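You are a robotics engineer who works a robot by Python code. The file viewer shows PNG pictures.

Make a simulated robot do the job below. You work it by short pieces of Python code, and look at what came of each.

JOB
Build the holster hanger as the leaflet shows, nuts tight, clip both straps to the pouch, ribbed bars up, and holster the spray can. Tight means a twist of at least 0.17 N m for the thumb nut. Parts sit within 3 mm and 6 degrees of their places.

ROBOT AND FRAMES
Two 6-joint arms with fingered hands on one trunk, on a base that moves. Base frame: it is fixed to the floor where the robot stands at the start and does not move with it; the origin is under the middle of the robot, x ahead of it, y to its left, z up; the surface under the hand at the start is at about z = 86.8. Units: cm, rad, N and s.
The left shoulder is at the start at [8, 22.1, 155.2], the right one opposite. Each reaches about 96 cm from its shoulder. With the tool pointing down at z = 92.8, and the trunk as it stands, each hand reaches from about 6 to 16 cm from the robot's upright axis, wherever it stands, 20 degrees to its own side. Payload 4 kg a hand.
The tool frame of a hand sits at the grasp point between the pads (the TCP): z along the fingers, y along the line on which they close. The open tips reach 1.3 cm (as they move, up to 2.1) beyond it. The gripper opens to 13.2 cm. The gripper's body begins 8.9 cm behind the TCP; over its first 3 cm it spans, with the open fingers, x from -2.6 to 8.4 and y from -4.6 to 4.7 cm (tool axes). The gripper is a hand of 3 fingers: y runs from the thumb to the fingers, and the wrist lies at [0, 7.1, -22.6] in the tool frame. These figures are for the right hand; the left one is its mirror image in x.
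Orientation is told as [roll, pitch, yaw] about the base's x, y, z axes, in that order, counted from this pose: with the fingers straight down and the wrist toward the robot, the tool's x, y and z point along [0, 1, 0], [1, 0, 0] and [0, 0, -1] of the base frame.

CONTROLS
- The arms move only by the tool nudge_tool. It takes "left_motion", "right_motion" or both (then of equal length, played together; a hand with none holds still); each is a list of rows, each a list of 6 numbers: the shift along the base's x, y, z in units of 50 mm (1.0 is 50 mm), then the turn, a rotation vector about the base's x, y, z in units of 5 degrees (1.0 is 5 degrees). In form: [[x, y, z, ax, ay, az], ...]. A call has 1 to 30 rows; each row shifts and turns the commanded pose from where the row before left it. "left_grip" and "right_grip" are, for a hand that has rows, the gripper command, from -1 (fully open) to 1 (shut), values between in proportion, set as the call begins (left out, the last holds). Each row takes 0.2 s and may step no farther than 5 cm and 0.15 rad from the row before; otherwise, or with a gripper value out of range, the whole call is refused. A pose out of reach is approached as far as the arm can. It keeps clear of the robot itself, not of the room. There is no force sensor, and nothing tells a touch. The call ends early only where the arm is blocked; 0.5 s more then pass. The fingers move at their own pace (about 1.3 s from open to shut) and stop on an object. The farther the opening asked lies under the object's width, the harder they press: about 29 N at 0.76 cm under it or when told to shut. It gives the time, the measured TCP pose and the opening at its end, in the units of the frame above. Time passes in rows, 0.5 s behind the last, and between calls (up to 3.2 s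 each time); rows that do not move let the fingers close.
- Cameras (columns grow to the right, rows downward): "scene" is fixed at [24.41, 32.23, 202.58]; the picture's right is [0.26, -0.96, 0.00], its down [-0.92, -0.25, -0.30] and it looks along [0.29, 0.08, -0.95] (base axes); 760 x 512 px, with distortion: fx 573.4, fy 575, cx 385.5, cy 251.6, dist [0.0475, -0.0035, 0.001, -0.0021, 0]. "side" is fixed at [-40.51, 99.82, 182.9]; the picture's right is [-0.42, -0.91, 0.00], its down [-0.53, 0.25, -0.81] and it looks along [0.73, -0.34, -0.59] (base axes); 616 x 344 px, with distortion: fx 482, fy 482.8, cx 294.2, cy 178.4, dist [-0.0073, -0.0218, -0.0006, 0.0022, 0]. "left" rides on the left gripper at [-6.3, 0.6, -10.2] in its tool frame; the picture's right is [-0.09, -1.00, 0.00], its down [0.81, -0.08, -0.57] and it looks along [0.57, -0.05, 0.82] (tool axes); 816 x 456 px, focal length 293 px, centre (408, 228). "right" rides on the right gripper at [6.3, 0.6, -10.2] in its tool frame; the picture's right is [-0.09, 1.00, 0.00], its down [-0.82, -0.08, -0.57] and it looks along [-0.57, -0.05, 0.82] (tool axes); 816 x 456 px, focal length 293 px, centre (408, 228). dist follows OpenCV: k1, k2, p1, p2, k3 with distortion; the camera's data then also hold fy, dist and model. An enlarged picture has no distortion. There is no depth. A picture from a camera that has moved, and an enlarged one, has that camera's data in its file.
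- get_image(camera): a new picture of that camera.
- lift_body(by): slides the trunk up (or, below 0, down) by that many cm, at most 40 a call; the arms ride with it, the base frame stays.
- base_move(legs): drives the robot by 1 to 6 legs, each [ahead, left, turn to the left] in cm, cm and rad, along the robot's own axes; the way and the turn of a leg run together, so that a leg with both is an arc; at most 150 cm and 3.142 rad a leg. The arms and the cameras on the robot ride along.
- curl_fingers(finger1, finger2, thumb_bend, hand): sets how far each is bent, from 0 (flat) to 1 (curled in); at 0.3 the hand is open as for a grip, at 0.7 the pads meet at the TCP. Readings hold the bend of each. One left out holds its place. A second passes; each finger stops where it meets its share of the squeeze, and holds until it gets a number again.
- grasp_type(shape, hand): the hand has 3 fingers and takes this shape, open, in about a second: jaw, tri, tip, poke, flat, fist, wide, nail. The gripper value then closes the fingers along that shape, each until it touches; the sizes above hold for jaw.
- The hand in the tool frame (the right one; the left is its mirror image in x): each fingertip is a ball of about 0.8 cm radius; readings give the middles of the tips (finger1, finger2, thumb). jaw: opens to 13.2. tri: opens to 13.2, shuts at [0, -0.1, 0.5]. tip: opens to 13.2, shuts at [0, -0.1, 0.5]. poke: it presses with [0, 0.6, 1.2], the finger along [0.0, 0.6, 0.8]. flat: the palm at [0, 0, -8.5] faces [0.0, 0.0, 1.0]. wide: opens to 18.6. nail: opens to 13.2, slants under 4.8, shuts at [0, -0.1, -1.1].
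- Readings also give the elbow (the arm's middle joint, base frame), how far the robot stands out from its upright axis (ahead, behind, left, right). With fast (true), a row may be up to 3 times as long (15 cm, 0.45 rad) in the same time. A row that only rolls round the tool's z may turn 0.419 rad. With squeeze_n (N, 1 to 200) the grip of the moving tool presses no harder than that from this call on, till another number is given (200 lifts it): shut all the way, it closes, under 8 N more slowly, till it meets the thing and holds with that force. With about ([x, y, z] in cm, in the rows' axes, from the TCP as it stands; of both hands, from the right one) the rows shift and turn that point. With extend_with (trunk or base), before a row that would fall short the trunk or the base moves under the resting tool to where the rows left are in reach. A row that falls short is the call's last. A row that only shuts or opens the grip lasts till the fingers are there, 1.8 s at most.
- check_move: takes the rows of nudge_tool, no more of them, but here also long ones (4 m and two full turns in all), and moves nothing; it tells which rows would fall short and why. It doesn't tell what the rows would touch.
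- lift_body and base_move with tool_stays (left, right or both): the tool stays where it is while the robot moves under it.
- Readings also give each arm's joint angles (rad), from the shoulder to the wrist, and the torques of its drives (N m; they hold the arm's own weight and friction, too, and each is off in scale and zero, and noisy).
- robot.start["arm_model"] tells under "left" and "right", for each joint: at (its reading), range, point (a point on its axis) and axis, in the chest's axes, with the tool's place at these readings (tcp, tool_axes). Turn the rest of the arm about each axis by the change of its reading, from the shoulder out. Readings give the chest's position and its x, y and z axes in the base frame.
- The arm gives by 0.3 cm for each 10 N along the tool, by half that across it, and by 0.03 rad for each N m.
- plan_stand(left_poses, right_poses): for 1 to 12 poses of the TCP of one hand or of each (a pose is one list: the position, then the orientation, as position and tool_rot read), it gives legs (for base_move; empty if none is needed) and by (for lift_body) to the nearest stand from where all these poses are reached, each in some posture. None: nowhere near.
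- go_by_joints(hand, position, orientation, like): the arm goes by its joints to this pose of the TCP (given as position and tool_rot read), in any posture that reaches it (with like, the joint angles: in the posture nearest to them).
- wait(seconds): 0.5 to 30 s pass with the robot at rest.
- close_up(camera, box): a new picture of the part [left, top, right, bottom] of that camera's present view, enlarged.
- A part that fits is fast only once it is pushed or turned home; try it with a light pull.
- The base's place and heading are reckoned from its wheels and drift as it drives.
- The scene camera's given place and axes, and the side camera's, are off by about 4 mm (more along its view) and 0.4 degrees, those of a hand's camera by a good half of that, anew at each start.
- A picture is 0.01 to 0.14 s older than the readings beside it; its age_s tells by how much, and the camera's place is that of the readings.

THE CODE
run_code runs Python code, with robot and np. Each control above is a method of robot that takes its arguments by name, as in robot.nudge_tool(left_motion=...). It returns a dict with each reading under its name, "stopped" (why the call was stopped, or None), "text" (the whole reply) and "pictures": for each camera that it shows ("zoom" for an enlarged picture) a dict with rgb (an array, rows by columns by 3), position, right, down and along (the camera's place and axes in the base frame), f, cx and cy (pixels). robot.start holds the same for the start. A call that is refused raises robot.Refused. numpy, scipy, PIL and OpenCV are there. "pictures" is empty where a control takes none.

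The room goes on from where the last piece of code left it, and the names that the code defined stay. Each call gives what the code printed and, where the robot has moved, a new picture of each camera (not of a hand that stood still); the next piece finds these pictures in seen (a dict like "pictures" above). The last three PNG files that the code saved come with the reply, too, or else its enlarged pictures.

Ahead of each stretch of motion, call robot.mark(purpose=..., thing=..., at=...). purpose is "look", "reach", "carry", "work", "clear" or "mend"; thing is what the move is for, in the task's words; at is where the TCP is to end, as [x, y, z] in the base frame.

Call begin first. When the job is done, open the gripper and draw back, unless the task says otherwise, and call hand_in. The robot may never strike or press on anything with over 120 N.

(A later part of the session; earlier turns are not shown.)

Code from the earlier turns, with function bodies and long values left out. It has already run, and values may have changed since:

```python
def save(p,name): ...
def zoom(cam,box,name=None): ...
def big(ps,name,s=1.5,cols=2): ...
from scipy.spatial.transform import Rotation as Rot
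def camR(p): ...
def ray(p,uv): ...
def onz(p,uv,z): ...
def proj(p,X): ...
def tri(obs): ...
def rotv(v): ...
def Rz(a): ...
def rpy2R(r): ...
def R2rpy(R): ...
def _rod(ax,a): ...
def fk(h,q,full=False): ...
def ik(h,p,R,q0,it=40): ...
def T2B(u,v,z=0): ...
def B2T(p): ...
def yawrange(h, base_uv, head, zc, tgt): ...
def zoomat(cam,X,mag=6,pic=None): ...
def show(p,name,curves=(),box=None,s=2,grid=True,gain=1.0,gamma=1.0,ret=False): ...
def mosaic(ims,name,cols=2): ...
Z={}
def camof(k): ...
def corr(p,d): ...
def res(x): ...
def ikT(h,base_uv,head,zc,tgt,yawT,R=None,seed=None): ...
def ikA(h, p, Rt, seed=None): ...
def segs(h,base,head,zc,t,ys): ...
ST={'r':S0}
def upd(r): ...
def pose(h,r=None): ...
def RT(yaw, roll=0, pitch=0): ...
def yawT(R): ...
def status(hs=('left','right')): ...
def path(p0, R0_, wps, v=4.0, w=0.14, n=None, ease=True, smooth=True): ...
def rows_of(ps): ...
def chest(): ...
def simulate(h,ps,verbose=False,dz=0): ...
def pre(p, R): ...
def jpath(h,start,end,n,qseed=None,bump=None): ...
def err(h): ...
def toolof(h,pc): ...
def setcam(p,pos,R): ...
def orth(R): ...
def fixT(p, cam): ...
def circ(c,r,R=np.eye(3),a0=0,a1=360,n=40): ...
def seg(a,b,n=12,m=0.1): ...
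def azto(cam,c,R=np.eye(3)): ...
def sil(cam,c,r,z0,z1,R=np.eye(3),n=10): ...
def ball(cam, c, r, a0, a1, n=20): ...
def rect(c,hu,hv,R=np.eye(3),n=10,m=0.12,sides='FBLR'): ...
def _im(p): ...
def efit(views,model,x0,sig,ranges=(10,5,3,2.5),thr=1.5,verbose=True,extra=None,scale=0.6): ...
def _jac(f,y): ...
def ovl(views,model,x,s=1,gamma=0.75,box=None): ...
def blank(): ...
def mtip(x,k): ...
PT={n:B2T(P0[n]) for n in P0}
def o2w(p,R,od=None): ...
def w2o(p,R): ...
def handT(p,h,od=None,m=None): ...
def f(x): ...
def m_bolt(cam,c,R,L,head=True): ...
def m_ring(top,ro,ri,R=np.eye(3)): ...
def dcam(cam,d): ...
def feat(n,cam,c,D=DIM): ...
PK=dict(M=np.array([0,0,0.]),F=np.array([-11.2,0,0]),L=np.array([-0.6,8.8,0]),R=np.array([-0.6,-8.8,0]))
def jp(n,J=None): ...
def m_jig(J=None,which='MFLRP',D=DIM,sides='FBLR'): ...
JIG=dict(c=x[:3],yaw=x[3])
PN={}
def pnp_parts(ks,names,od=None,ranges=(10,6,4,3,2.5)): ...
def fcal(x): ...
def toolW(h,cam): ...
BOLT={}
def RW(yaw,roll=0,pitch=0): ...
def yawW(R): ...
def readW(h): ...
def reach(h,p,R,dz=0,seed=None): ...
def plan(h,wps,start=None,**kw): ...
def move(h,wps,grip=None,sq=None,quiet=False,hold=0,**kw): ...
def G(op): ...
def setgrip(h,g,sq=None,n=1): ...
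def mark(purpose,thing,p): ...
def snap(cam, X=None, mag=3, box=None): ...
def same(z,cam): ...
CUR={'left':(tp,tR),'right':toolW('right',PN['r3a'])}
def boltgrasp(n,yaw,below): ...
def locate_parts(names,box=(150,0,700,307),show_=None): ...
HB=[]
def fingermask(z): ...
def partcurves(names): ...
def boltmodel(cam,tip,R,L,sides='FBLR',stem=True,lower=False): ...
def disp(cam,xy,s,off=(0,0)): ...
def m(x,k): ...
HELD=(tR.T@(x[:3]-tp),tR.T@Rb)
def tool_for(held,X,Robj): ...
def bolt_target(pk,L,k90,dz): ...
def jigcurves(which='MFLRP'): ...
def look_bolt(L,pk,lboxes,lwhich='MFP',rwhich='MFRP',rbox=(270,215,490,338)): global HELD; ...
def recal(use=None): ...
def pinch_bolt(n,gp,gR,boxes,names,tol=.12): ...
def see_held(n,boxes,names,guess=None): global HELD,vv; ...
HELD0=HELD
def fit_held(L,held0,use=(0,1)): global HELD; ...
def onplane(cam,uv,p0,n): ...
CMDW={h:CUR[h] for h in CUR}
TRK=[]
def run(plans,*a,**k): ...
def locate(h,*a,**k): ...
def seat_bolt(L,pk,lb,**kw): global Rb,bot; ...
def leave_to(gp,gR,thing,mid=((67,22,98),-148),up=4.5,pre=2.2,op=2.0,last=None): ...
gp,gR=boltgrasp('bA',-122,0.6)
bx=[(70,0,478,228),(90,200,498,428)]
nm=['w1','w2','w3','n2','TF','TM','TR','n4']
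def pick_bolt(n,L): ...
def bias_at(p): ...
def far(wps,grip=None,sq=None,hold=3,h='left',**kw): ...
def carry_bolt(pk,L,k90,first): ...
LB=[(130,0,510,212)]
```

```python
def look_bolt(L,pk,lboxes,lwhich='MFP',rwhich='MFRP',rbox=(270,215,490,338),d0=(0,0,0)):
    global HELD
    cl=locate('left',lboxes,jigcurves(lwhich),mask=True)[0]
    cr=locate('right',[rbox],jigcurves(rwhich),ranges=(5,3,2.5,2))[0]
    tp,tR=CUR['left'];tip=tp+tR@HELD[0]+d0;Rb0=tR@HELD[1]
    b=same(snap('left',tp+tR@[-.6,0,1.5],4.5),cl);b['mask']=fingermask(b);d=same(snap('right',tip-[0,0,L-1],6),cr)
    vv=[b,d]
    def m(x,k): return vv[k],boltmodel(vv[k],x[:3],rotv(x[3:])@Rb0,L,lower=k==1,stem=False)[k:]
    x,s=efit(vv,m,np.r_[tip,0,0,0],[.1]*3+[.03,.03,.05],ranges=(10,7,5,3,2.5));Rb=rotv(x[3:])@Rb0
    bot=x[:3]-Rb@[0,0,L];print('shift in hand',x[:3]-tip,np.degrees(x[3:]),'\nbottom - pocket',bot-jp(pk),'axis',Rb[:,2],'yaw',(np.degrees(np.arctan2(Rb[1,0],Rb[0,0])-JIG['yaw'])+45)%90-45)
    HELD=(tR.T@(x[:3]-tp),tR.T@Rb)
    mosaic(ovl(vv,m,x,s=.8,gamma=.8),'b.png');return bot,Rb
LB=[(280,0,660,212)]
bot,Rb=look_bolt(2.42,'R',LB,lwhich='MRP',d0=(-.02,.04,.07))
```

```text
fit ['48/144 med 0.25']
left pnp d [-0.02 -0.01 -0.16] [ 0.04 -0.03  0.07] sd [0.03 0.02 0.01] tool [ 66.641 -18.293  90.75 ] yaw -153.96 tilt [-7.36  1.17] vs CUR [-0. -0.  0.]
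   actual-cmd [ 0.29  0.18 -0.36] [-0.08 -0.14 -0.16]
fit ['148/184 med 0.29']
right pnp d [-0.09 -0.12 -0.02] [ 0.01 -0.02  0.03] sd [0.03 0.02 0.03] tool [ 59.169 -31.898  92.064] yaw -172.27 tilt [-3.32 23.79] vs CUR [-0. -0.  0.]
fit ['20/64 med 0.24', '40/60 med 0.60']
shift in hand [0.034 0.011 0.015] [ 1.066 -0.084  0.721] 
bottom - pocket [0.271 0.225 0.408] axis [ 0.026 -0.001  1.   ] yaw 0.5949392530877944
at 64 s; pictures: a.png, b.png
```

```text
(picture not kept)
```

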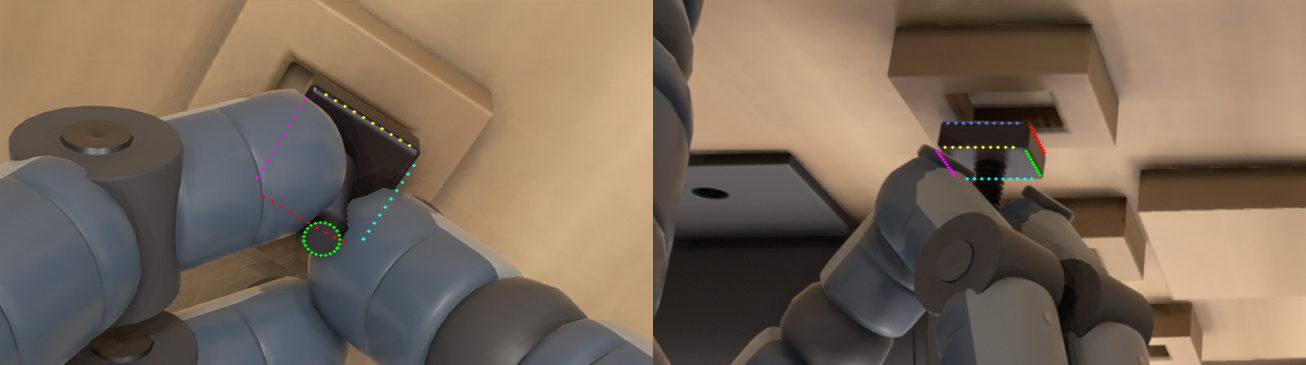

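```python
seat_bolt(2.42,'R',LB,lwhich='MRP')
```

```text
left at [ 66.33 -18.29  90.64] yaw -154.0 off [-0.04  0.23  0.1 ] [ 0.14  0.13 -0.04] open 0.0 t 64.7 chest z 138.34
fit ['46/144 med 0.26']
left pnp d [-0.04 -0.02 -0.08] [-0.   -0.02  0.1 ] sd [0.03 0.02 0.01] tool [ 66.355 -18.437  90.548] yaw -153.94 tilt [-7.27  1.17] vs CUR [-0.02  0.08  0.01]
   actual-cmd [ 0.28  0.26 -0.36] [-0.07 -0.23 -0.13]
fit ['131/184 med 0.22']
right pnp d [-0.08 -0.12 -0.01] [-0.02  0.04  0.02] sd [0.03 0.02 0.03] tool [ 59.168 -31.891  92.075] yaw -172.27 tilt [-3.37 23.76] vs CUR [-0.    0.01  0.01]
fit ['25/64 med 0.22', '33/60 med 0.65']
shift in hand [-0.004  0.001  0.001] [-0.061  0.82  -0.415] 
bottom - pocket [-0.051  0.08   0.207] axis [ 0.038 -0.     0.999] yaw 0.2061766263059539
left at [ 66.26 -18.61  90.12] yaw -154.0 off [-0.15 -0.1   0.23] [ 0.13  0.22 -0.07] open 0.0 t 65.9 chest z 138.34
fit ['42/144 med 0.25']
left pnp d [ 0.01 -0.03 -0.15] [-0.02 -0.03  0.09] sd [0.02 0.02 0.01] tool [ 66.348 -18.628  89.932] yaw -153.96 tilt [-7.33  1.21] vs CUR [-0.06 -0.11  0.04]
   actual-cmd [ 0.22  0.15 -0.32] [-0.03 -0.17 -0.16]
fit ['121/184 med 0.22']
right pnp d [-0.08 -0.12 -0.01] [-0.02  0.03  0.05] sd [0.03 0.02 0.03] tool [ 59.195 -31.91   92.058] yaw -172.25 tilt [-3.38 23.77] vs CUR [ 0.03 -0.02 -0.02]
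fit ['29/64 med 0.24', '33/60 med 0.62']
shift in hand [0.015 0.007 0.026] [ 1.525 -1.718  1.005] 
bottom - pocket [ 0.028 -0.038 -0.382] axis [ 0.01  -0.027  1.   ] yaw 1.2173507451383685
at 66 s; pictures: scene, left, side, a.png, b.png
```

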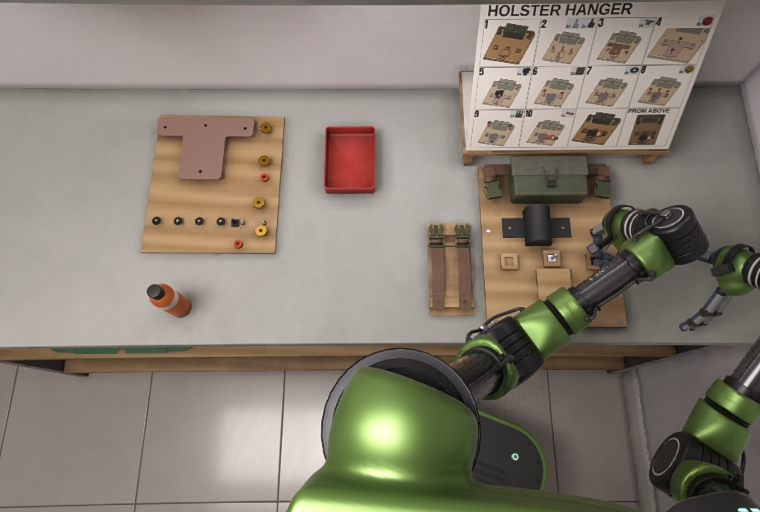

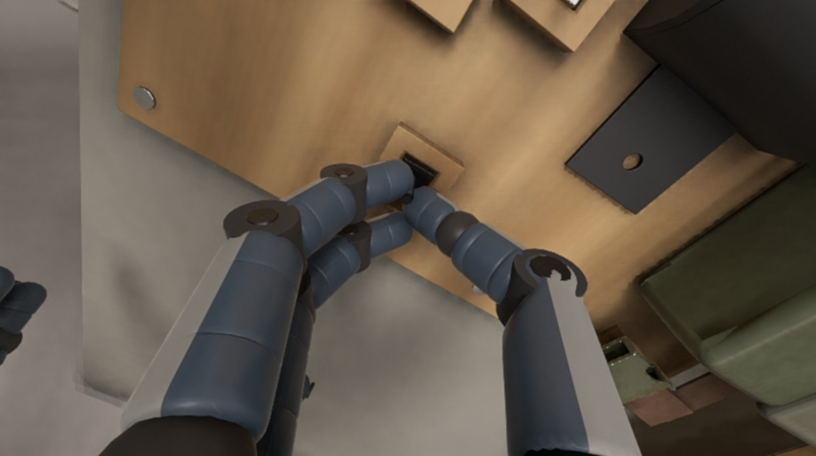

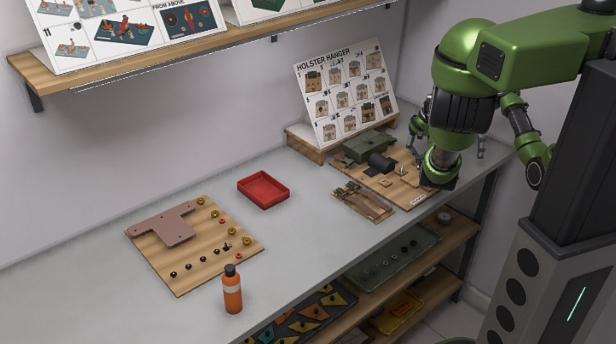

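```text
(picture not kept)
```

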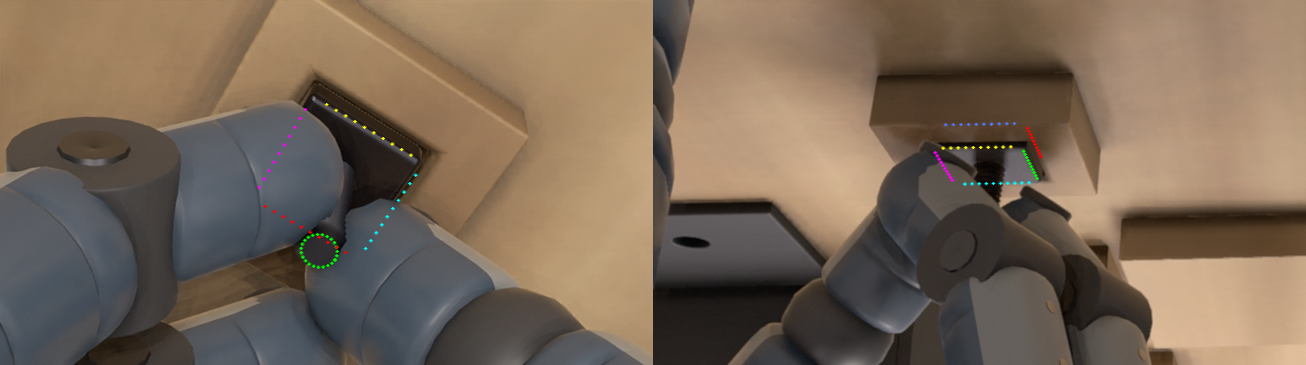

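```python
def leave_to(gp,gR,thing,mid=((67,22,98),-148),up=4.5,pre=2.2,op=2.0,last=None):
    tp,tR=CUR['left']
    mark('clear','part just set',tp+[0,0,up])
    setgrip('left',G(op))
    mark('reach',thing,gp)
    far([(tp+[0,0,up],tR),(mid[0],RW(mid[1])),(gp+[-1,-4,6],Rz(-.05)@gR),(gp+[0,0,pre+2],gR),(gp+[0,0,pre],gR)],grip=last)
gp,gR=boltgrasp('bB',-110,0.55)
leave_to(gp,gR,'black bolt',mid=((67,20,98),-140),up=5.5)
```

```text
left open 1.93 [[-1.23, 1.77, 0.53], [1.19, 1.76, 0.5], [0.05, -1.82, 0.36]] [0.64, 0.64, 0.64]
left at [75.56 57.1  91.55] yaw -109.8 off [-0.26  0.14  0.19] [-0.06  0.48 -0.04] open 1.97 t 73.5 chest z 138.34
at 74 s; pictures: scene, left, side
```

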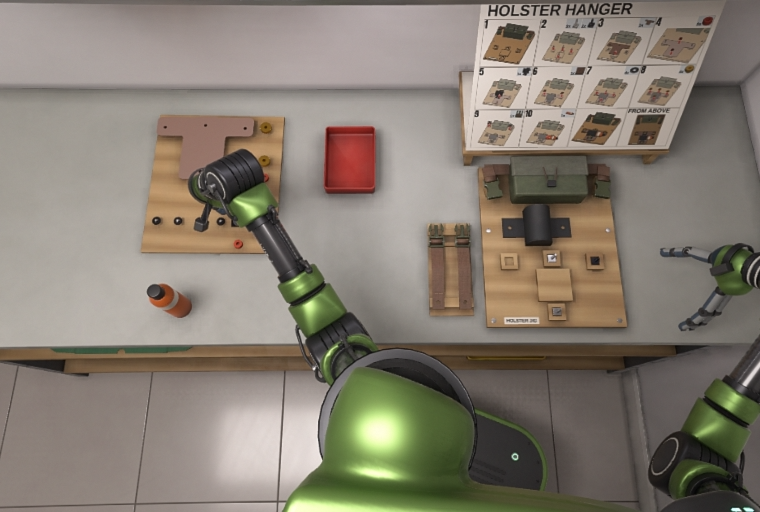

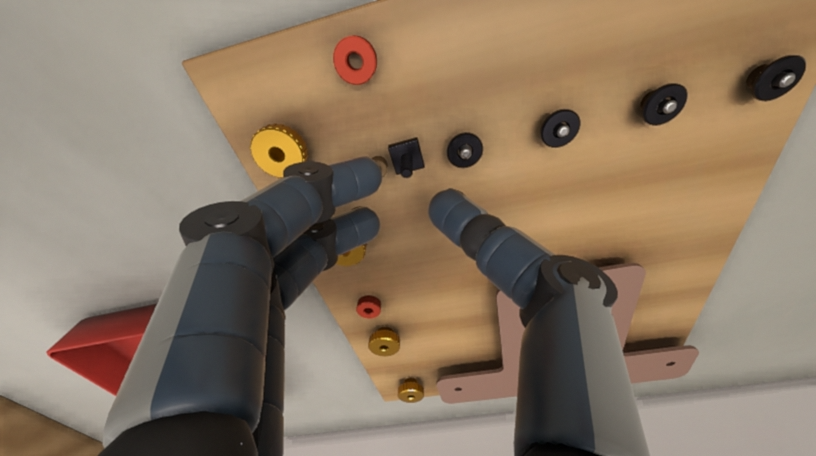

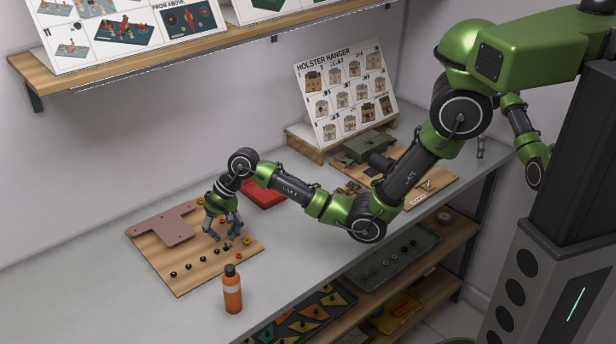

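```python
bx=[(290,10,698,238),(290,228,698,456)];nm=['w2','w3','w4','sp1','sp2','n3','TR','TL','n4']
locate('left',bx,partcurves(nm+['bB']),mask=True);print(gp)
pick_bolt('bB',2.42)
```

```text
fit ['223/456 med 0.29', '175/456 med 0.36']
left pnp d [-0.16  0.03 -0.09] [-0.01 -0.17  0.14] sd [0. 0. 0.] tool [75.57  57.129 91.43 ] yaw -109.85 tilt [0.07 0.06] vs CUR [ 0.01  0.03 -0.12]
   actual-cmd [-0.02  0.31 -0.24] [-0.02  0.08 -0.24]
[75.512 57.135 89.172]
left at [75.63 57.26 89.23] yaw -109.8 off [0.12 0.12 0.06] [0.1  0.27 0.19] open 1.97 t 74.6 chest z 138.34
fit ['199/456 med 0.25', '165/456 med 0.34']
left pnp d [-0.21  0.01 -0.18] [ 0.   -0.04  0.04] sd [0. 0. 0.] tool [75.585 57.155 89.092] yaw -109.85 tilt [0.03 0.02] vs CUR [ 0.07  0.02 -0.08]
   actual-cmd [ 0.05  0.33 -0.32] [-0.    0.05 -0.09]
stem in tool [-0.661  0.012 -0.13 ]
left open 0.01 [[-1.19, 0.77, 0.54], [1.22, 0.51, 0.41], [-0.04, -0.58, 0.31]] [0.7, 0.72, 0.71]
left at [75.6  57.11 92.11] yaw -109.8 off [ 0.01 -0.04  0.02] [0.11 0.23 0.04] open 0.01 t 77.4 chest z 138.34
fit ['172/384 med 0.20', '175/384 med 0.34']
left pnp d [-0.15  0.11 -0.14] [-0.03 -0.08  0.08] sd [0.   0.01 0.01] tool [75.525 57.132 92.014] yaw -109.85 tilt [0.04 0.06] vs CUR [-0.06 -0.02 -0.08]
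   actual-cmd [-0.01  0.31 -0.4 ] [ 0.04  0.04 -0.1 ]
fit ['71/112 med 0.80', '30/92 med 0.22']
d [-0.026 -0.067  0.009] [-0.092 -1.322  1.107] axis [-0.097 -0.059  0.994] yaw -14.105629079046514
at 77 s; pictures: scene, left, side, b.png
```

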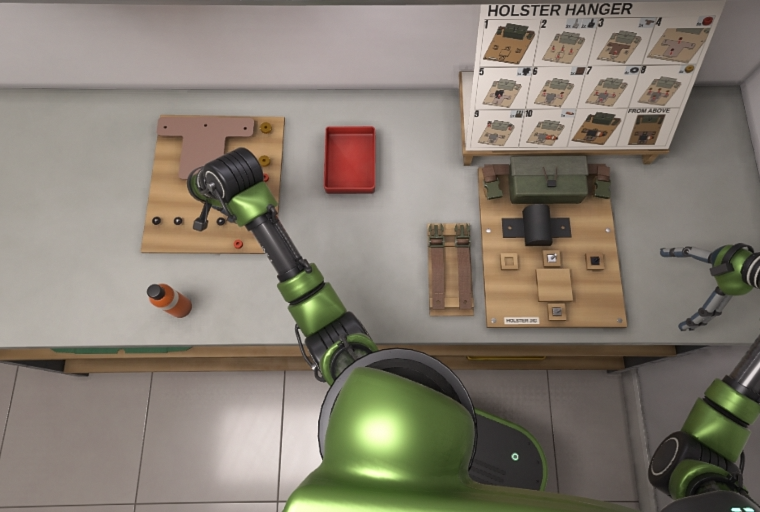

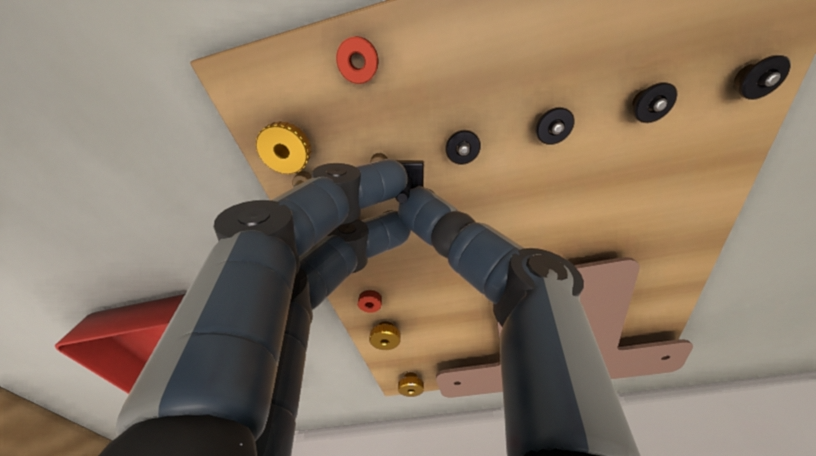

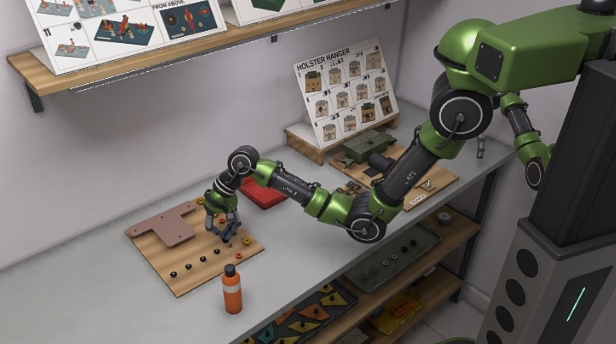

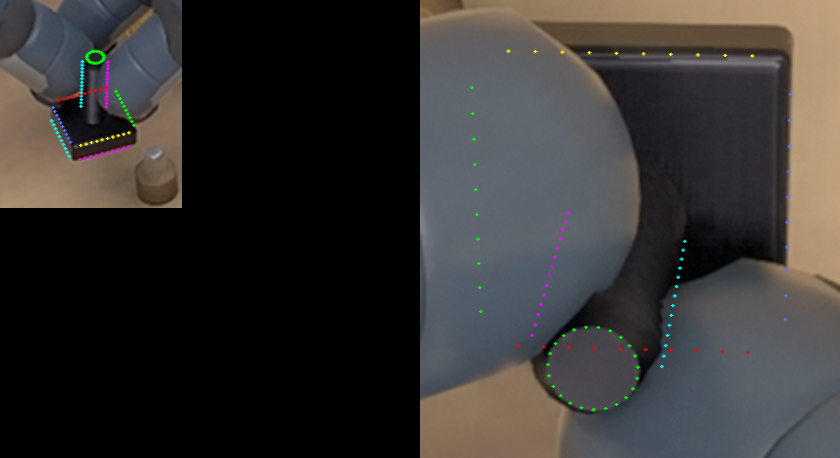

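```python
hp,hR=bolt_target('L',2.42,-1,0.45);print(hp,yawW(hR),reach('left',hp,hR))
mark('carry','black bolt',hp-[0,0,0.9])
far([((74,50,96),RW(-118)),((69,24,96.5),RW(-150)),(hp+[0,3,4.5],Rz(.06)@hR),(hp+[0,0,2.5],hR),(hp,hR)],v=4)
LB=[(200,90,580,302)]
bot,Rb=look_bolt(2.42,'L',LB,lwhich='MLP',rwhich='MFRP')
```

```text
[66.101 -0.999 90.862] 174.34118599426563 mg 0.37 elbq 1.97 q6 -1.57 q7 -2.63
left at [66.24 -0.76 90.99] yaw 174.2 off [0.24 0.01 0.29] [ 0.07 -0.13 -0.07] open 0.01 t 82.4 chest z 138.32
fit ['49/144 med 0.12']
left pnp d [-0.09  0.1  -0.04] [ 0.01 -0.    0.13] sd [0.03 0.02 0.03] tool [66.136 -0.791 90.838] yaw 174.29 tilt [-4.41  4.48] vs CUR [-0.11 -0.04 -0.15]
   actual-cmd [ 0.12  0.29 -0.26] [-0.05 -0.15 -0.09]
fit ['164/184 med 0.20']
right pnp d [-0.07 -0.09 -0.09] [-0.02  0.06 -0.  ] sd [0.02 0.02 0.03] tool [ 59.211 -31.821  92.049] yaw -172.21 tilt [-3.4 23.8] vs CUR [ 0.02  0.09 -0.01]
fit ['24/64 med 0.42', '48/60 med 0.41']
shift in hand [ 0.065 -0.008  0.031] [ 1.446  0.509 -0.534] 
bottom - pocket [0.084 0.258 0.457] axis [ 0.007 -0.024  1.   ] yaw -0.5872907089706416
at 82 s; pictures: scene, left, side, a.png, b.png
```

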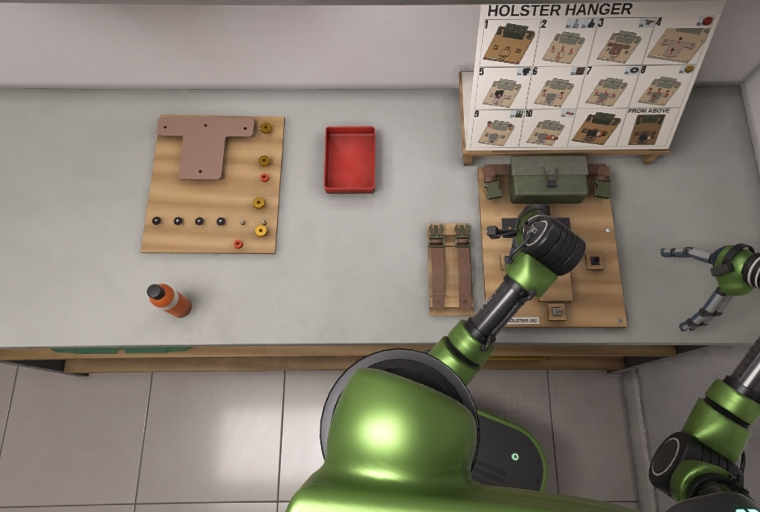

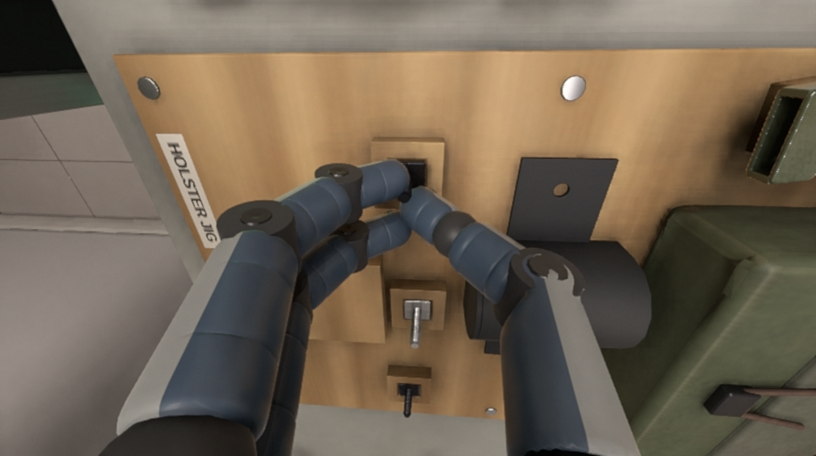

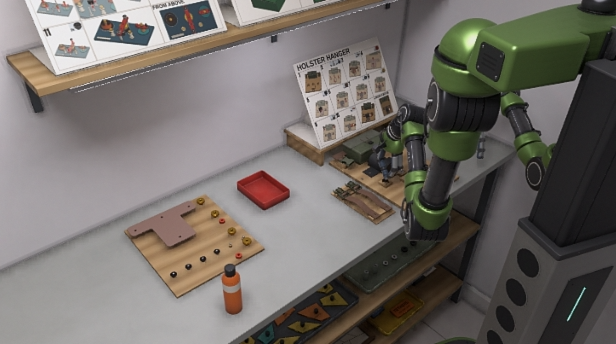

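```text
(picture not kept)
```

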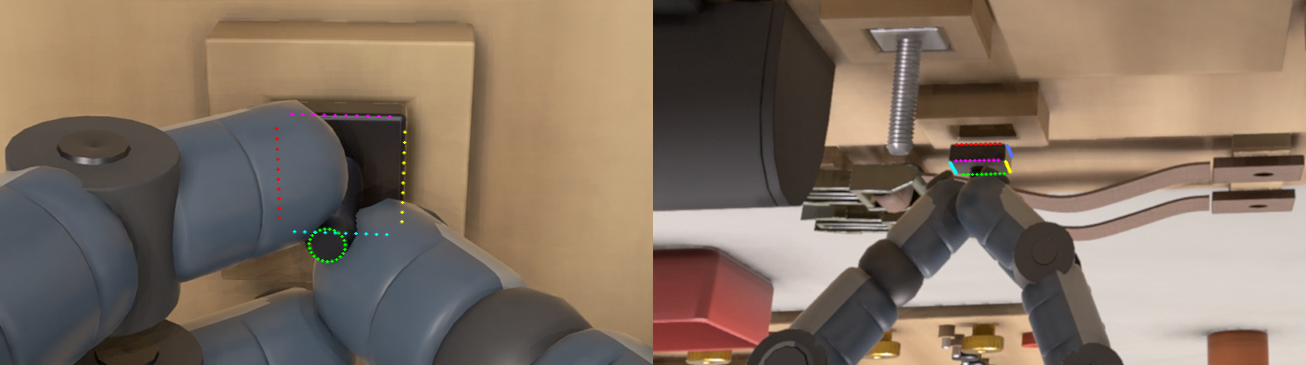

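```python
LB=[(260,100,640,400)]
seat_bolt(2.42,'L',LB,lwhich='MLRP')
cr=[x for x in HB if x[0]=='right'][-1][2]
z=same(snap('right',jp('M')+[0,0,1.3],6),cr);show(z,'c.png',s=3,box=(330,130,490,330),grid=False)
print(proj(z,[jp('M')+[0,-.3,k] for k in(0,1,2)]))
```

```text
left at [66.02 -1.17 90.68] yaw 174.2 off [-0.03 -0.12  0.1 ] [ 0.16  0.   -0.08] open 0.01 t 83.3 chest z 138.32
fit ['122/184 med 0.16']
left pnp d [-0.12 -0.01 -0.13] [-0.05 -0.03  0.07] sd [0.02 0.01 0.02] tool [66.058 -1.183 90.529] yaw 174.30 tilt [-4.25  4.41] vs CUR [ 0.01 -0.13 -0.05]
   actual-cmd [ 0.13  0.15 -0.31] [-0.12 -0.31 -0.07]
fit ['168/184 med 0.24']
right pnp d [-0.07 -0.08 -0.11] [-0.01  0.06  0.  ] sd [0.02 0.02 0.03] tool [ 59.206 -31.811  92.045] yaw -172.20 tilt [-3.4 23.8] vs CUR [-0.    0.01 -0.  ]
fit ['25/64 med 0.31', '33/60 med 0.92']
shift in hand [0.004 0.009 0.022] [ 0.04  -0.744  0.112] 
bottom - pocket [ 0.047 -0.126  0.17 ] axis [-0.009 -0.023  1.   ] yaw -0.43386078342308565
left at [66.21 -0.94 90.63] yaw 174.2 off [0.2  0.11 0.07] [ 0.23  0.16 -0.1 ] open 0.01 t 84.1 chest z 138.32
fit ['120/184 med 0.16']
left pnp d [-0.03  0.1  -0.09] [-0.07 -0.06  0.03] sd [0.02 0.01 0.03] tool [66.099 -1.029 90.574] yaw 174.30 tilt [-4.35  4.39] vs CUR [0.09 0.03 0.01]
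   actual-cmd [ 0.22  0.18 -0.29] [-0.13 -0.21 -0.07]
fit ['164/184 med 0.21']
right pnp d [-0.08 -0.08 -0.1 ] [-0.01  0.06 -0.01] sd [0.02 0.02 0.03] tool [ 59.202 -31.812  92.046] yaw -172.22 tilt [-3.4 23.8] vs CUR [-0. -0.  0.]
fit ['21/64 med 0.50', '46/60 med 0.44']
shift in hand [ 0.004 -0.    -0.013] [-0.18   0.955 -0.261] 
bottom - pocket [0.049 0.02  0.201] axis [ 0.009 -0.02   1.   ] yaw -0.7149306257350929
left at [66.03 -0.82 89.96] yaw 174.2 off [-0.02  0.23  0.04] [ 0.24  0.06 -0.11] open 0.01 t 85.0 chest z 138.32
fit ['112/184 med 0.18']
left pnp d [ 0.01  0.06 -0.02] [-0.1  -0.08  0.14] sd [0.02 0.01 0.02] tool [65.983 -1.003 89.925] yaw 174.27 tilt [-4.31  4.4 ] vs CUR [-0.07  0.05  0.  ]
   actual-cmd [ 0.15  0.23 -0.29] [-0.13 -0.25 -0.11]
fit ['162/184 med 0.23']
right pnp d [-0.07 -0.08 -0.09] [-0.04  0.05 -0.02] sd [0.02 0.02 0.03] tool [ 59.207 -31.828  92.051] yaw -172.22 tilt [-3.39 23.79] vs CUR [ 0.   -0.02  0.  ]
fit ['21/64 med 0.76', '27/60 med 0.46']
shift in hand [-0.008 -0.03  -0.044] [ 0.439 -1.665 -0.665] 
bottom - pocket [-0.003  0.034 -0.49 ] axis [-0.021 -0.028  0.999] yaw -1.3777100370253237
[[413.102 153.793]
 [408.    206.726]
 [402.737 261.33 ]]
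at 85 s; pictures: scene, left, side, a.png, b.png, c.png
```

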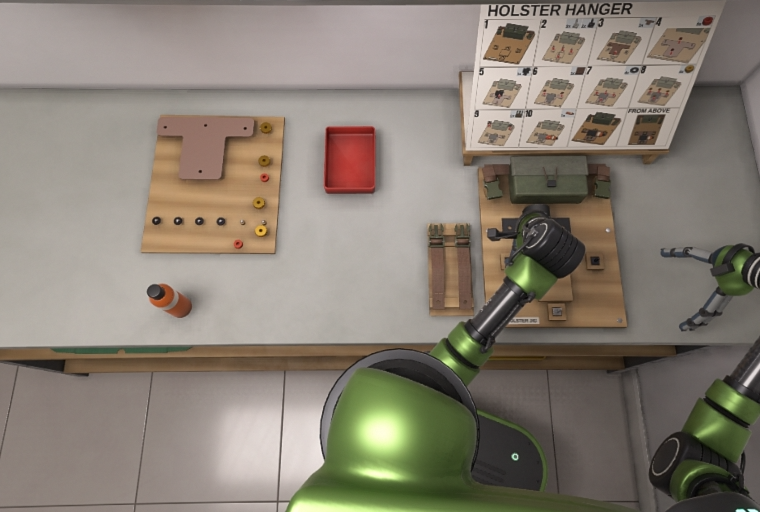

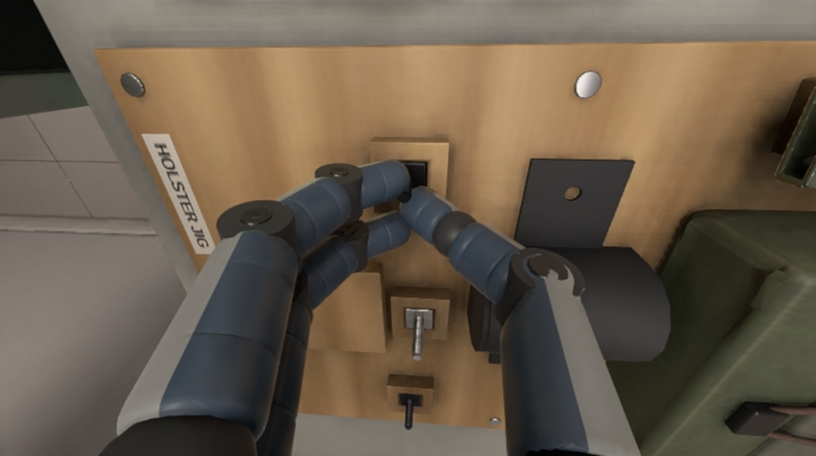

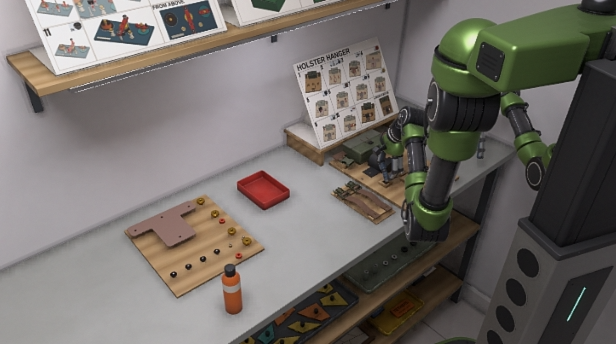

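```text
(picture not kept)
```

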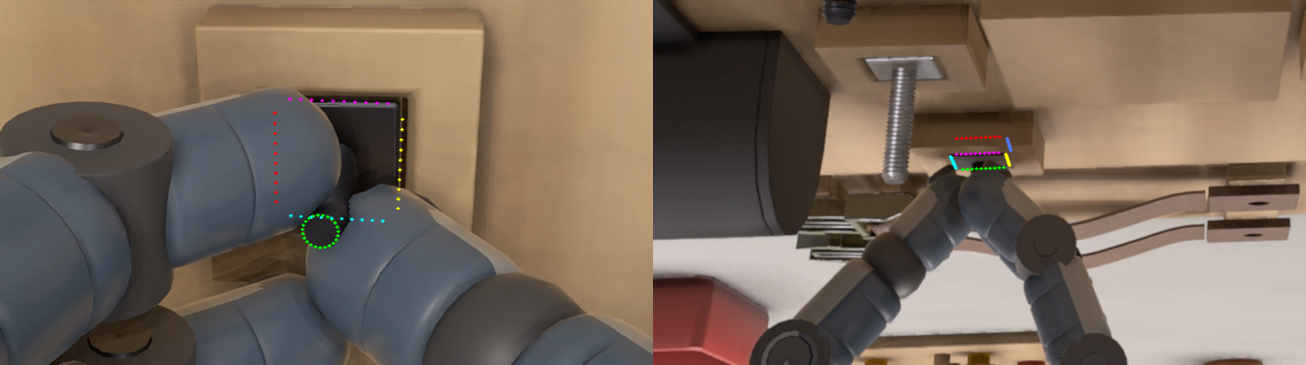

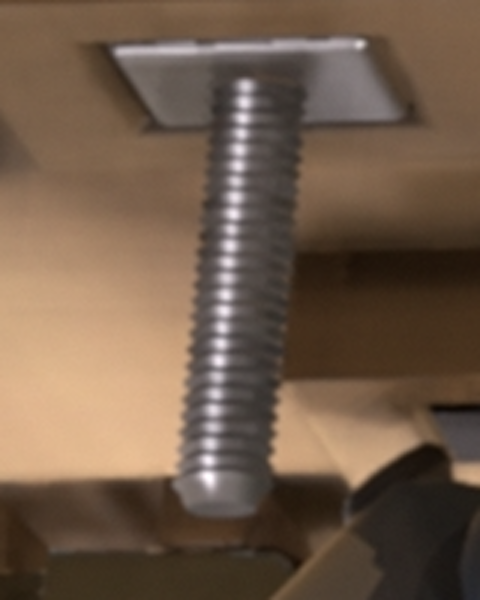

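```python
Tyaw=np.arctan2(PT['TM'][1]-PT['TF'][1],PT['TM'][0]-PT['TF'][0]);print(np.degrees(Tyaw))
c3=fixT(Z['sc_p3'],'scene')
for xy in[(640,153),(250,371),(1000,377),(600,889),(345,600),(846,600),(68,270),(1211,270)]: print(xy,(Rz(-Tyaw)@(onz(c3,disp(0,xy,2),88.307)-PT['TM'])).round(2))
gT=PT['TM']+Rz(Tyaw)@[-5.4,0,0]+[0,0,.33]
for dz in(0,-4,-7,-10,-13): print(dz,reach('left',gT,RW(-90.8),dz),'|',reach('left',gT+[0,0,3],RW(-90.8),dz))
pT=jp('M')+[-5.4,0,.7]
for dz in(8,12,14,16,18,20): print(dz,reach('left',pT,RW(-89.9),dz),'|',reach('left',pT+[0,0,4],RW(-89.9),dz),'|',reach('right',*CUR['right'],dz))
print(ST['r']['trunk travel left (down, up)'],B2T(np.array(ST['r']['chest position'])))
```

```text
-0.7987840578968054
(640, 153) [1.97 0.2  0.  ]
(250, 371) [-2.65  6.92  0.  ]
(1000, 377) [-2.63 -6.94  0.  ]
(600, 889) [-13.01  -0.68   0.  ]
(345, 600) [-7.31  4.61  0.  ]
(846, 600) [-7.21 -4.55  0.  ]
(68, 270) [-0.59 10.56  0.  ]
(1211, 270) [ -0.38 -10.65   0.  ]
0 NO | NO
-4 NO | NO
-7 NO | mg 0.46 elbq 0.49 q6 -1.25 q7 -2.00
-10 mg 0.46 elbq 0.49 q6 -1.25 q7 -2.00 | mg 0.57 elbq 0.60 q6 -1.33 q7 -2.06
-13 mg 0.57 elbq 0.60 q6 -1.33 q7 -2.06 | mg 0.61 elbq 0.67 q6 -1.40 q7 -2.11
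8 mg -0.20 elbq 1.35 q6 -2.20 q7 -0.81 | mg -0.30 elbq 1.46 q6 -2.30 q7 -0.88 | mg 0.41 elbq 1.56 q6 -1.43 q7 2.59
12 mg -0.09 elbq 1.22 q6 -2.10 q7 -0.75 | mg -0.20 elbq 1.35 q6 -2.20 q7 -0.81 | mg 0.49 elbq 1.44 q6 -1.35 q7 2.51
14 mg -0.03 elbq 1.14 q6 -2.04 q7 -0.71 | mg -0.14 elbq 1.28 q6 -2.15 q7 -0.78 | mg 0.53 elbq 1.38 q6 -1.30 q7 2.47
16 mg 0.03 elbq 1.06 q6 -1.98 q7 -0.68 | mg -0.09 elbq 1.22 q6 -2.10 q7 -0.75 | mg 0.58 elbq 1.31 q6 -1.26 q7 2.43
18 mg 0.10 elbq 0.96 q6 -1.91 q7 -0.65 | mg -0.03 elbq 1.14 q6 -2.04 q7 -0.71 | mg 0.62 elbq 1.23 q6 -1.21 q7 2.38
20 mg 0.17 elbq 0.85 q6 -1.84 q7 -0.62 | mg 0.03 elbq 1.06 q6 -1.98 q7 -0.68 | mg 0.67 elbq 1.15 q6 -1.17 q7 2.33
[-63.5, 20.5] [ 16.956   6.127 138.32 ]
at 85 s; pictures: none, as the robot has not moved
```

```python
for z in(92.3,95):
  for yaw in(-90,-105):
    print('z',z,'yaw',yaw)
    for u in(61.3,65,70): print('  u',u,[reach('left',np.array([u,v,z]),RW(yaw),20.3)[2:8] for v in(30,20,12,5,0,-5,-9.1)])
```

```text
z 92.3 yaw -90
  u 61.3 [' 0.47 ', ' 0.26 ', ' 0.13 ', ' 0.06 ', ' 0.04 ', ' 0.04 ', ' 0.06 ']
  u 65 [' 0.47 ', ' 0.28 ', ' 0.17 ', ' 0.11 ', ' 0.09 ', ' 0.10 ', ' 0.13 ']
  u 70 [' 0.47 ', ' 0.32 ', ' 0.22 ', ' 0.18 ', ' 0.17 ', ' 0.19 ', ' 0.26 ']
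z 92.3 yaw -105
  u 61.3 [' 0.65 ', ' 0.42 ', ' 0.27 ', ' 0.19 ', ' 0.15 ', ' 0.14 ', ' 0.15 ']
  u 65 [' 0.64 ', ' 0.44 ', ' 0.31 ', ' 0.23 ', ' 0.20 ', ' 0.20 ', ' 0.21 ']
  u 70 [' 0.64 ', ' 0.47 ', ' 0.36 ', ' 0.30 ', ' 0.28 ', ' 0.28 ', ' 0.32 ']
z 95 yaw -90
  u 61.3 [' 0.41 ', ' 0.20 ', ' 0.07 ', ' -0.01', ' -0.03', ' -0.04', ' -0.02']
  u 65 [' 0.41 ', ' 0.22 ', ' 0.10 ', ' 0.04 ', ' 0.01 ', ' 0.01 ', ' 0.04 ']
  u 70 [' 0.41 ', ' 0.26 ', ' 0.16 ', ' 0.10 ', ' 0.09 ', ' 0.10 ', ' 0.14 ']
z 95 yaw -105
  u 61.3 [' 0.59 ', ' 0.36 ', ' 0.21 ', ' 0.12 ', ' 0.08 ', ' 0.07 ', ' 0.07 ']
  u 65 [' 0.58 ', ' 0.38 ', ' 0.25 ', ' 0.17 ', ' 0.13 ', ' 0.12 ', ' 0.13 ']
  u 70 [' 0.58 ', ' 0.41 ', ' 0.30 ', ' 0.23 ', ' 0.21 ', ' 0.21 ', ' 0.23 ']
at 85 s; pictures: none, as the robot has not moved
```

```python
def trunk(by,stays=None):
    a=dict(by=float(by))
    if stays: a['tool_stays']=stays
    before={h:readW(h) for h in CUR};r=upd(robot.lift_body(**a))
    for h in CUR:
        d=np.zeros(3) if stays in(h,'both') else np.array([0,0,by]);p,R=readW(h)
        print(h,'moved',(p-before[h][0]).round(2),end='  ')
        CMDW[h]=(CMDW[h][0]+d,CMDW[h][1]);CUR[h]=(p,R)
    print('chest',r['chest position'][2],'t',r['time_s'])
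tp,tR=CUR['left'];gR=RW(np.degrees(Tyaw)-90)
mark('clear','black bolt',tp+[0,0,4.5]);setgrip('left',G(2.0))
mark('reach','T plate',gT)
move('left',[(tp+[0,0,4.5],tR),((68,22,100),RW(-146))],v=4,n=11,quiet=True,ease=False) if False else None
ps,po=plan('left',[(tp+[0,0,4.5],tR),((69,22,100),RW(-146)),((80,48,104),RW(-105)),((86,60,105),gR)],v=4)
run({'left':(ps[:5],po[:5])},quiet=True) if False else None
run({'left':(ps,po)})
trunk(-11,'right')
far([(gT+[-1,-1,4.2],gR),(gT+[0,0,2.2],gR)],grip=G(10.7),v=2.5)
print(ST['r']['left_fingertips'])
```

```text
left open 1.99 [[-1.23, 1.82, 0.54], [1.23, 1.68, 0.51], [-0.02, -1.88, 0.37]] [0.64, 0.64, 0.64]
left at [ 86.22  60.21 105.02] yaw -91.0 off [0.22 0.21 0.02] [-0.11  0.4  -0.22] open 2.04 t 91.2 chest z 138.38
left moved [ -0.02  -0.11 -10.97]  right moved [-0.16  0.01  0.13]  chest 127.23 t 93.5
left at [92.74 65.2  91.01] yaw -90.7 off [ 0.06 -0.16  0.11] [-0.12  0.02  0.07] open 10.76 t 96.2 chest z 127.24
[[-1.26, 6.01, 0.48], [1.24, 6.15, 0.55], [-0.03, -6.31, 0.39]]
at 96 s; pictures: scene, left, side
```

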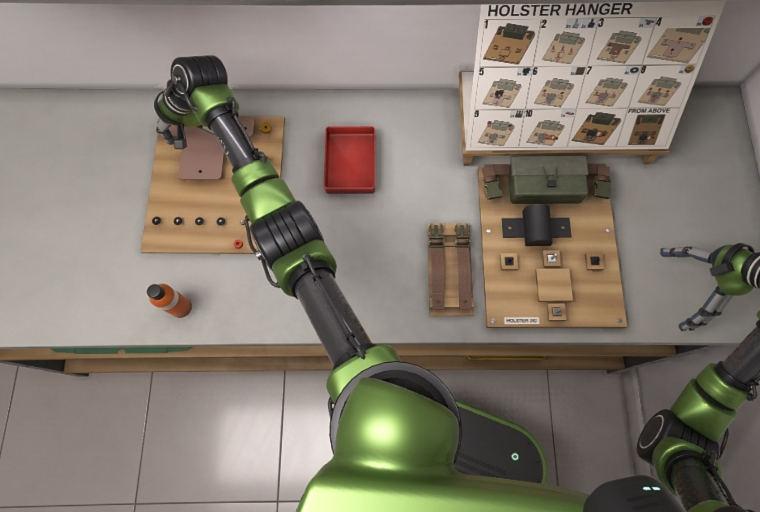

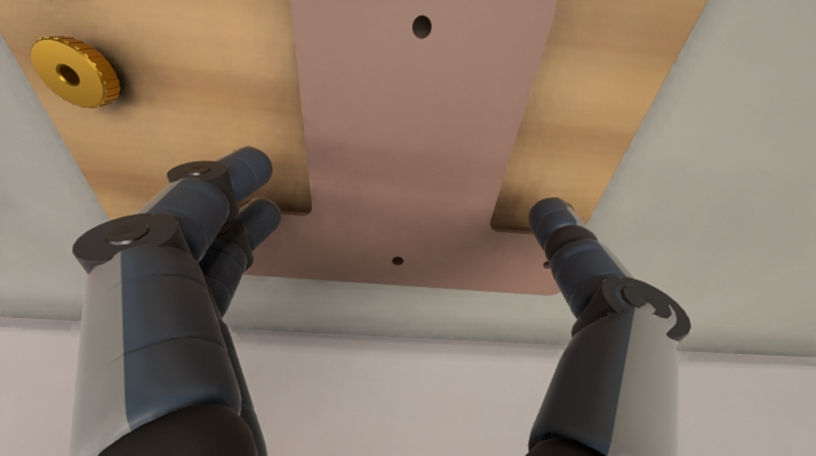

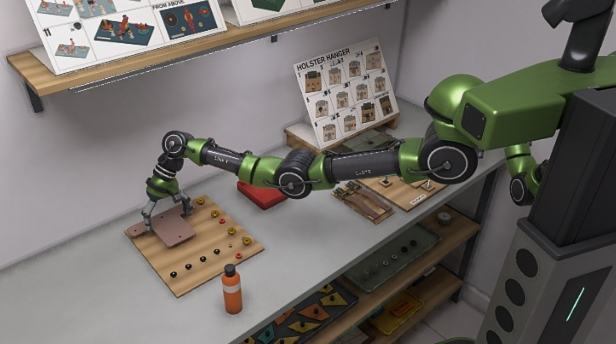

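```python
TD=dict(sw=4.58,wf=-2.64,wb=1.97,fr=-13.0,ww=10.6,th=0.35)
def m_T(c,R,D=None,holes='MFLR',edges='ssffbFee',dz=0):
    D=D or TD;P=lambda a,b:c+R@[a,b,dz];cs=[circ(c+R@(PK[n]+[0,0,dz]),0.33,R,n=28) for n in holes]
    for s in(1,-1):
        if 's' in edges: cs.append(seg(P(D['fr']+1.3,s*D['sw']),P(D['wf']-.9,s*D['sw']),24,0))
        if 'f' in edges: cs.append(seg(P(D['wf'],s*(D['sw']+.9)),P(D['wf'],s*(D['ww']-1.3)),12,0))
        if 'e' in edges: cs.append(seg(P(D['wf']+1.3,s*D['ww']),P(D['wb']-1.3,s*D['ww']),8,0))
    if 'b' in edges: cs.append(seg(P(D['wb'],-D['ww']+1.3),P(D['wb'],D['ww']-1.3),40,0))
    if 'F' in edges: cs.append(seg(P(D['fr'],-D['sw']+1.3),P(D['fr'],D['sw']-1.3),16,0))
    return cs
vv=[fixT(Z['sc_p3'],'scene'),fixT(Z['sd_p3'],'side'),PN['l3c']];kk=['sw','wf','wb','fr','ww']
m=lambda x,k:(vv[k],m_T(x[:3],Rz(x[3]),dict(zip(kk,x[4:]))))
x,s=efit(vv,m,np.r_[PT['TM'],Tyaw,[TD[k] for k in kk]],[.05,.05,.05,.005]+[.05]*5,ranges=(3,2.5,2));print(x,np.degrees(x[3]));TD.update(zip(kk,x[4:]));TP=(x[:3].copy(),Rz(x[3]))
cams=locate('left',[(204,0,612,228),(204,150,612,378),(0,0,300,168)],lambda cam:m_T(*TP)+feat('n3',cam,PT['n3']),mask=True,name='b.png',s=.8)
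gT=TP[0]+TP[1]@[-5.4,0,0]+[0,0,.33];print(gT)
```

```text
fit ['256/256 med 0.17', '246/256 med 0.11', '213/256 med 0.24']
[ 97.662  65.281  88.296  -0.013   4.611  -2.609   1.997 -13.017  10.622] -0.7657387260960347
fit ['69/300 med 0.20', '121/300 med 0.16', '31/300 med 0.87']
left pnp d [ 0.03  0.13 -0.13] [-0.02 -0.01  0.05] sd [0.01 0.01 0.01] tool [92.683 65.317 90.842] yaw -90.64 tilt [ 0.14 -0.02] vs CUR [ 0.   -0.05 -0.05]
   actual-cmd [ 0.35  0.28 -0.3 ] [-0.09  0.01 -0.21]
[92.262 65.353 88.626]
at 96 s; pictures: b.png
```

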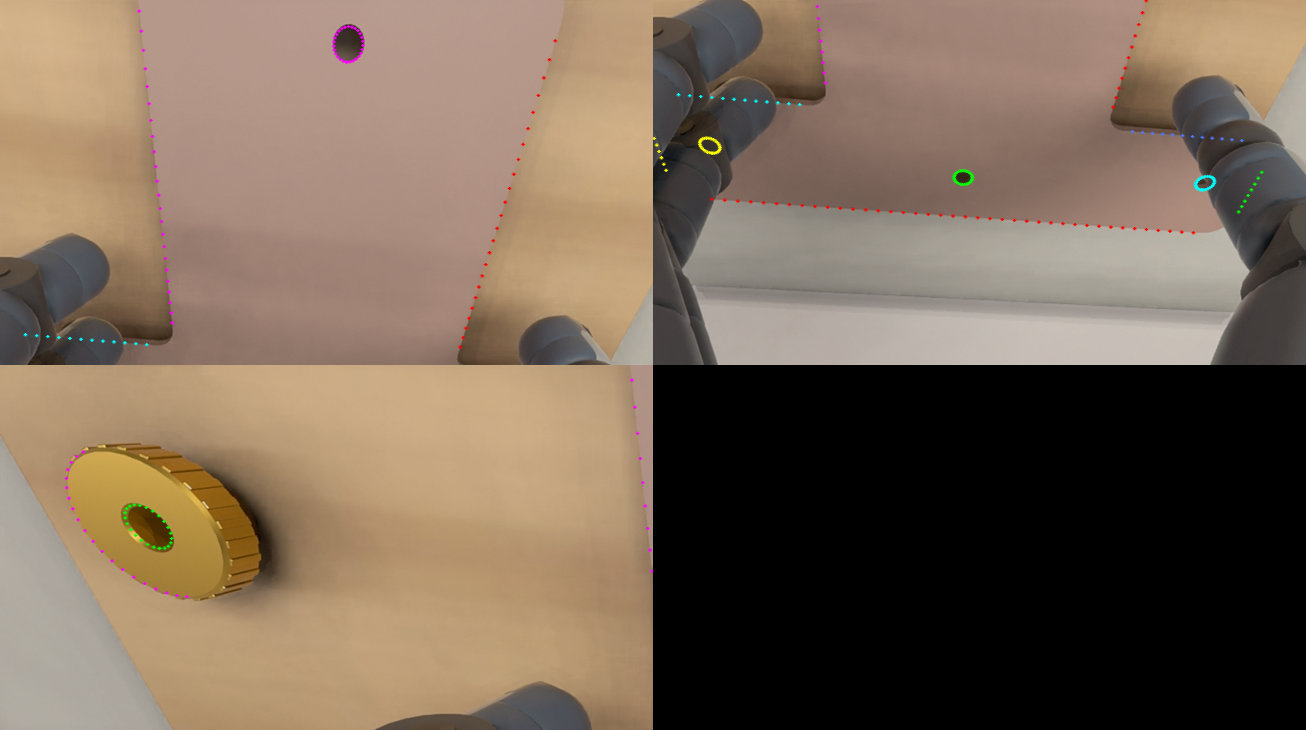

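```python
gR=RW(np.degrees(Tyaw)-90);gT=TP[0]+TP[1]@[-5.3,0,0]+[0,0,.25]+gR@[0,0.08,0]
move('left',[(gT+[0,0,1],gR),(gT,gR)],n=4,hold=2)
TB=[(204,0,612,228),(204,150,612,378),(0,0,300,168)]
locate('left',TB,lambda cam:m_T(*TP)+feat('n3',cam,PT['n3']),mask=True)
d=CUR['left'][0]-gT;print(d)
if abs(d[2])<0.13 and abs(d[1])<.2:
    setgrip('left',1,sq=20,n=1)
    mark('carry','T plate',jp('M')+[-5.3,0,.6])
    tp,tR=CUR['left'];move('left',[(tp+[0,0,2],tR)],n=4,hold=1)
    a=snap('side',tp,4);b=snap('right',tp,6);mosaic([show(a,None,s=1.3,grid=False),show(b,None,s=1,grid=False)],'b.png')
```

```text
left at [92.31 65.05 88.51] yaw -90.7 off [-0.05 -0.23 -0.04] [0.23 0.11 0.13] open 10.76 t 97.4 chest z 127.24
fit ['56/300 med 0.23', '129/300 med 0.20', '30/300 med 0.25']
left pnp d [-0.24  0.11 -0.19] [ 0.04 -0.02  0.08] sd [0.01 0.   0.  ] tool [92.274 65.133 88.49 ] yaw -90.57 tilt [0.16 0.04] vs CUR [-0.09 -0.14 -0.06]
   actual-cmd [ 0.27  0.14 -0.35] [-0.05 -0.15  0.03]
[-0.088 -0.139 -0.056]
left open 8.55 [[-1.18, 4.99, 0.47], [1.25, 5.04, 0.47], [-0.05, -5.38, 0.43]] [0.45, 0.45, 0.43]
left at [92.2  65.11 90.64] yaw -90.6 off [-0.07 -0.03  0.15] [ 0.08  0.28 -0.05] open 8.49 t 100.1 chest z 127.24
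at 100 s; pictures: scene, left, side, a.png, b.png
```

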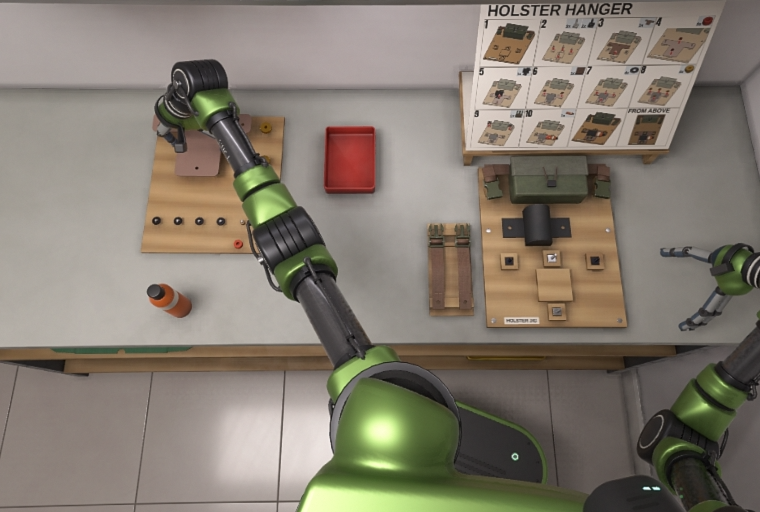

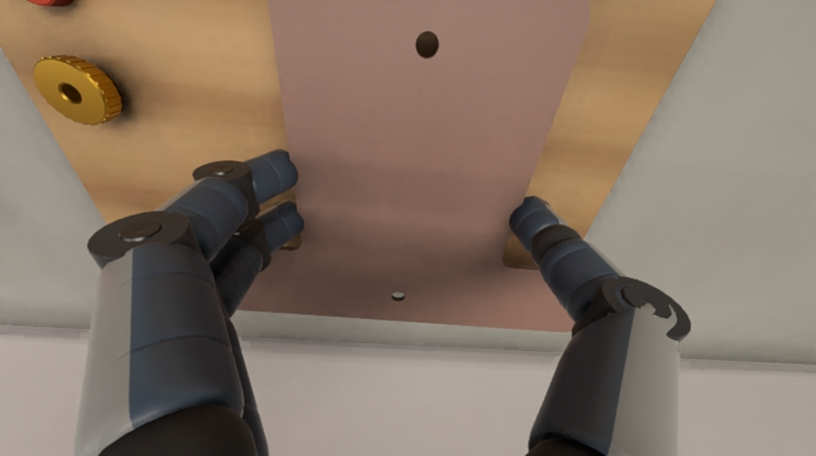

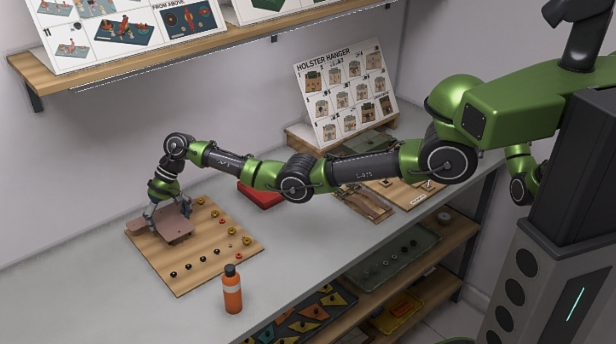

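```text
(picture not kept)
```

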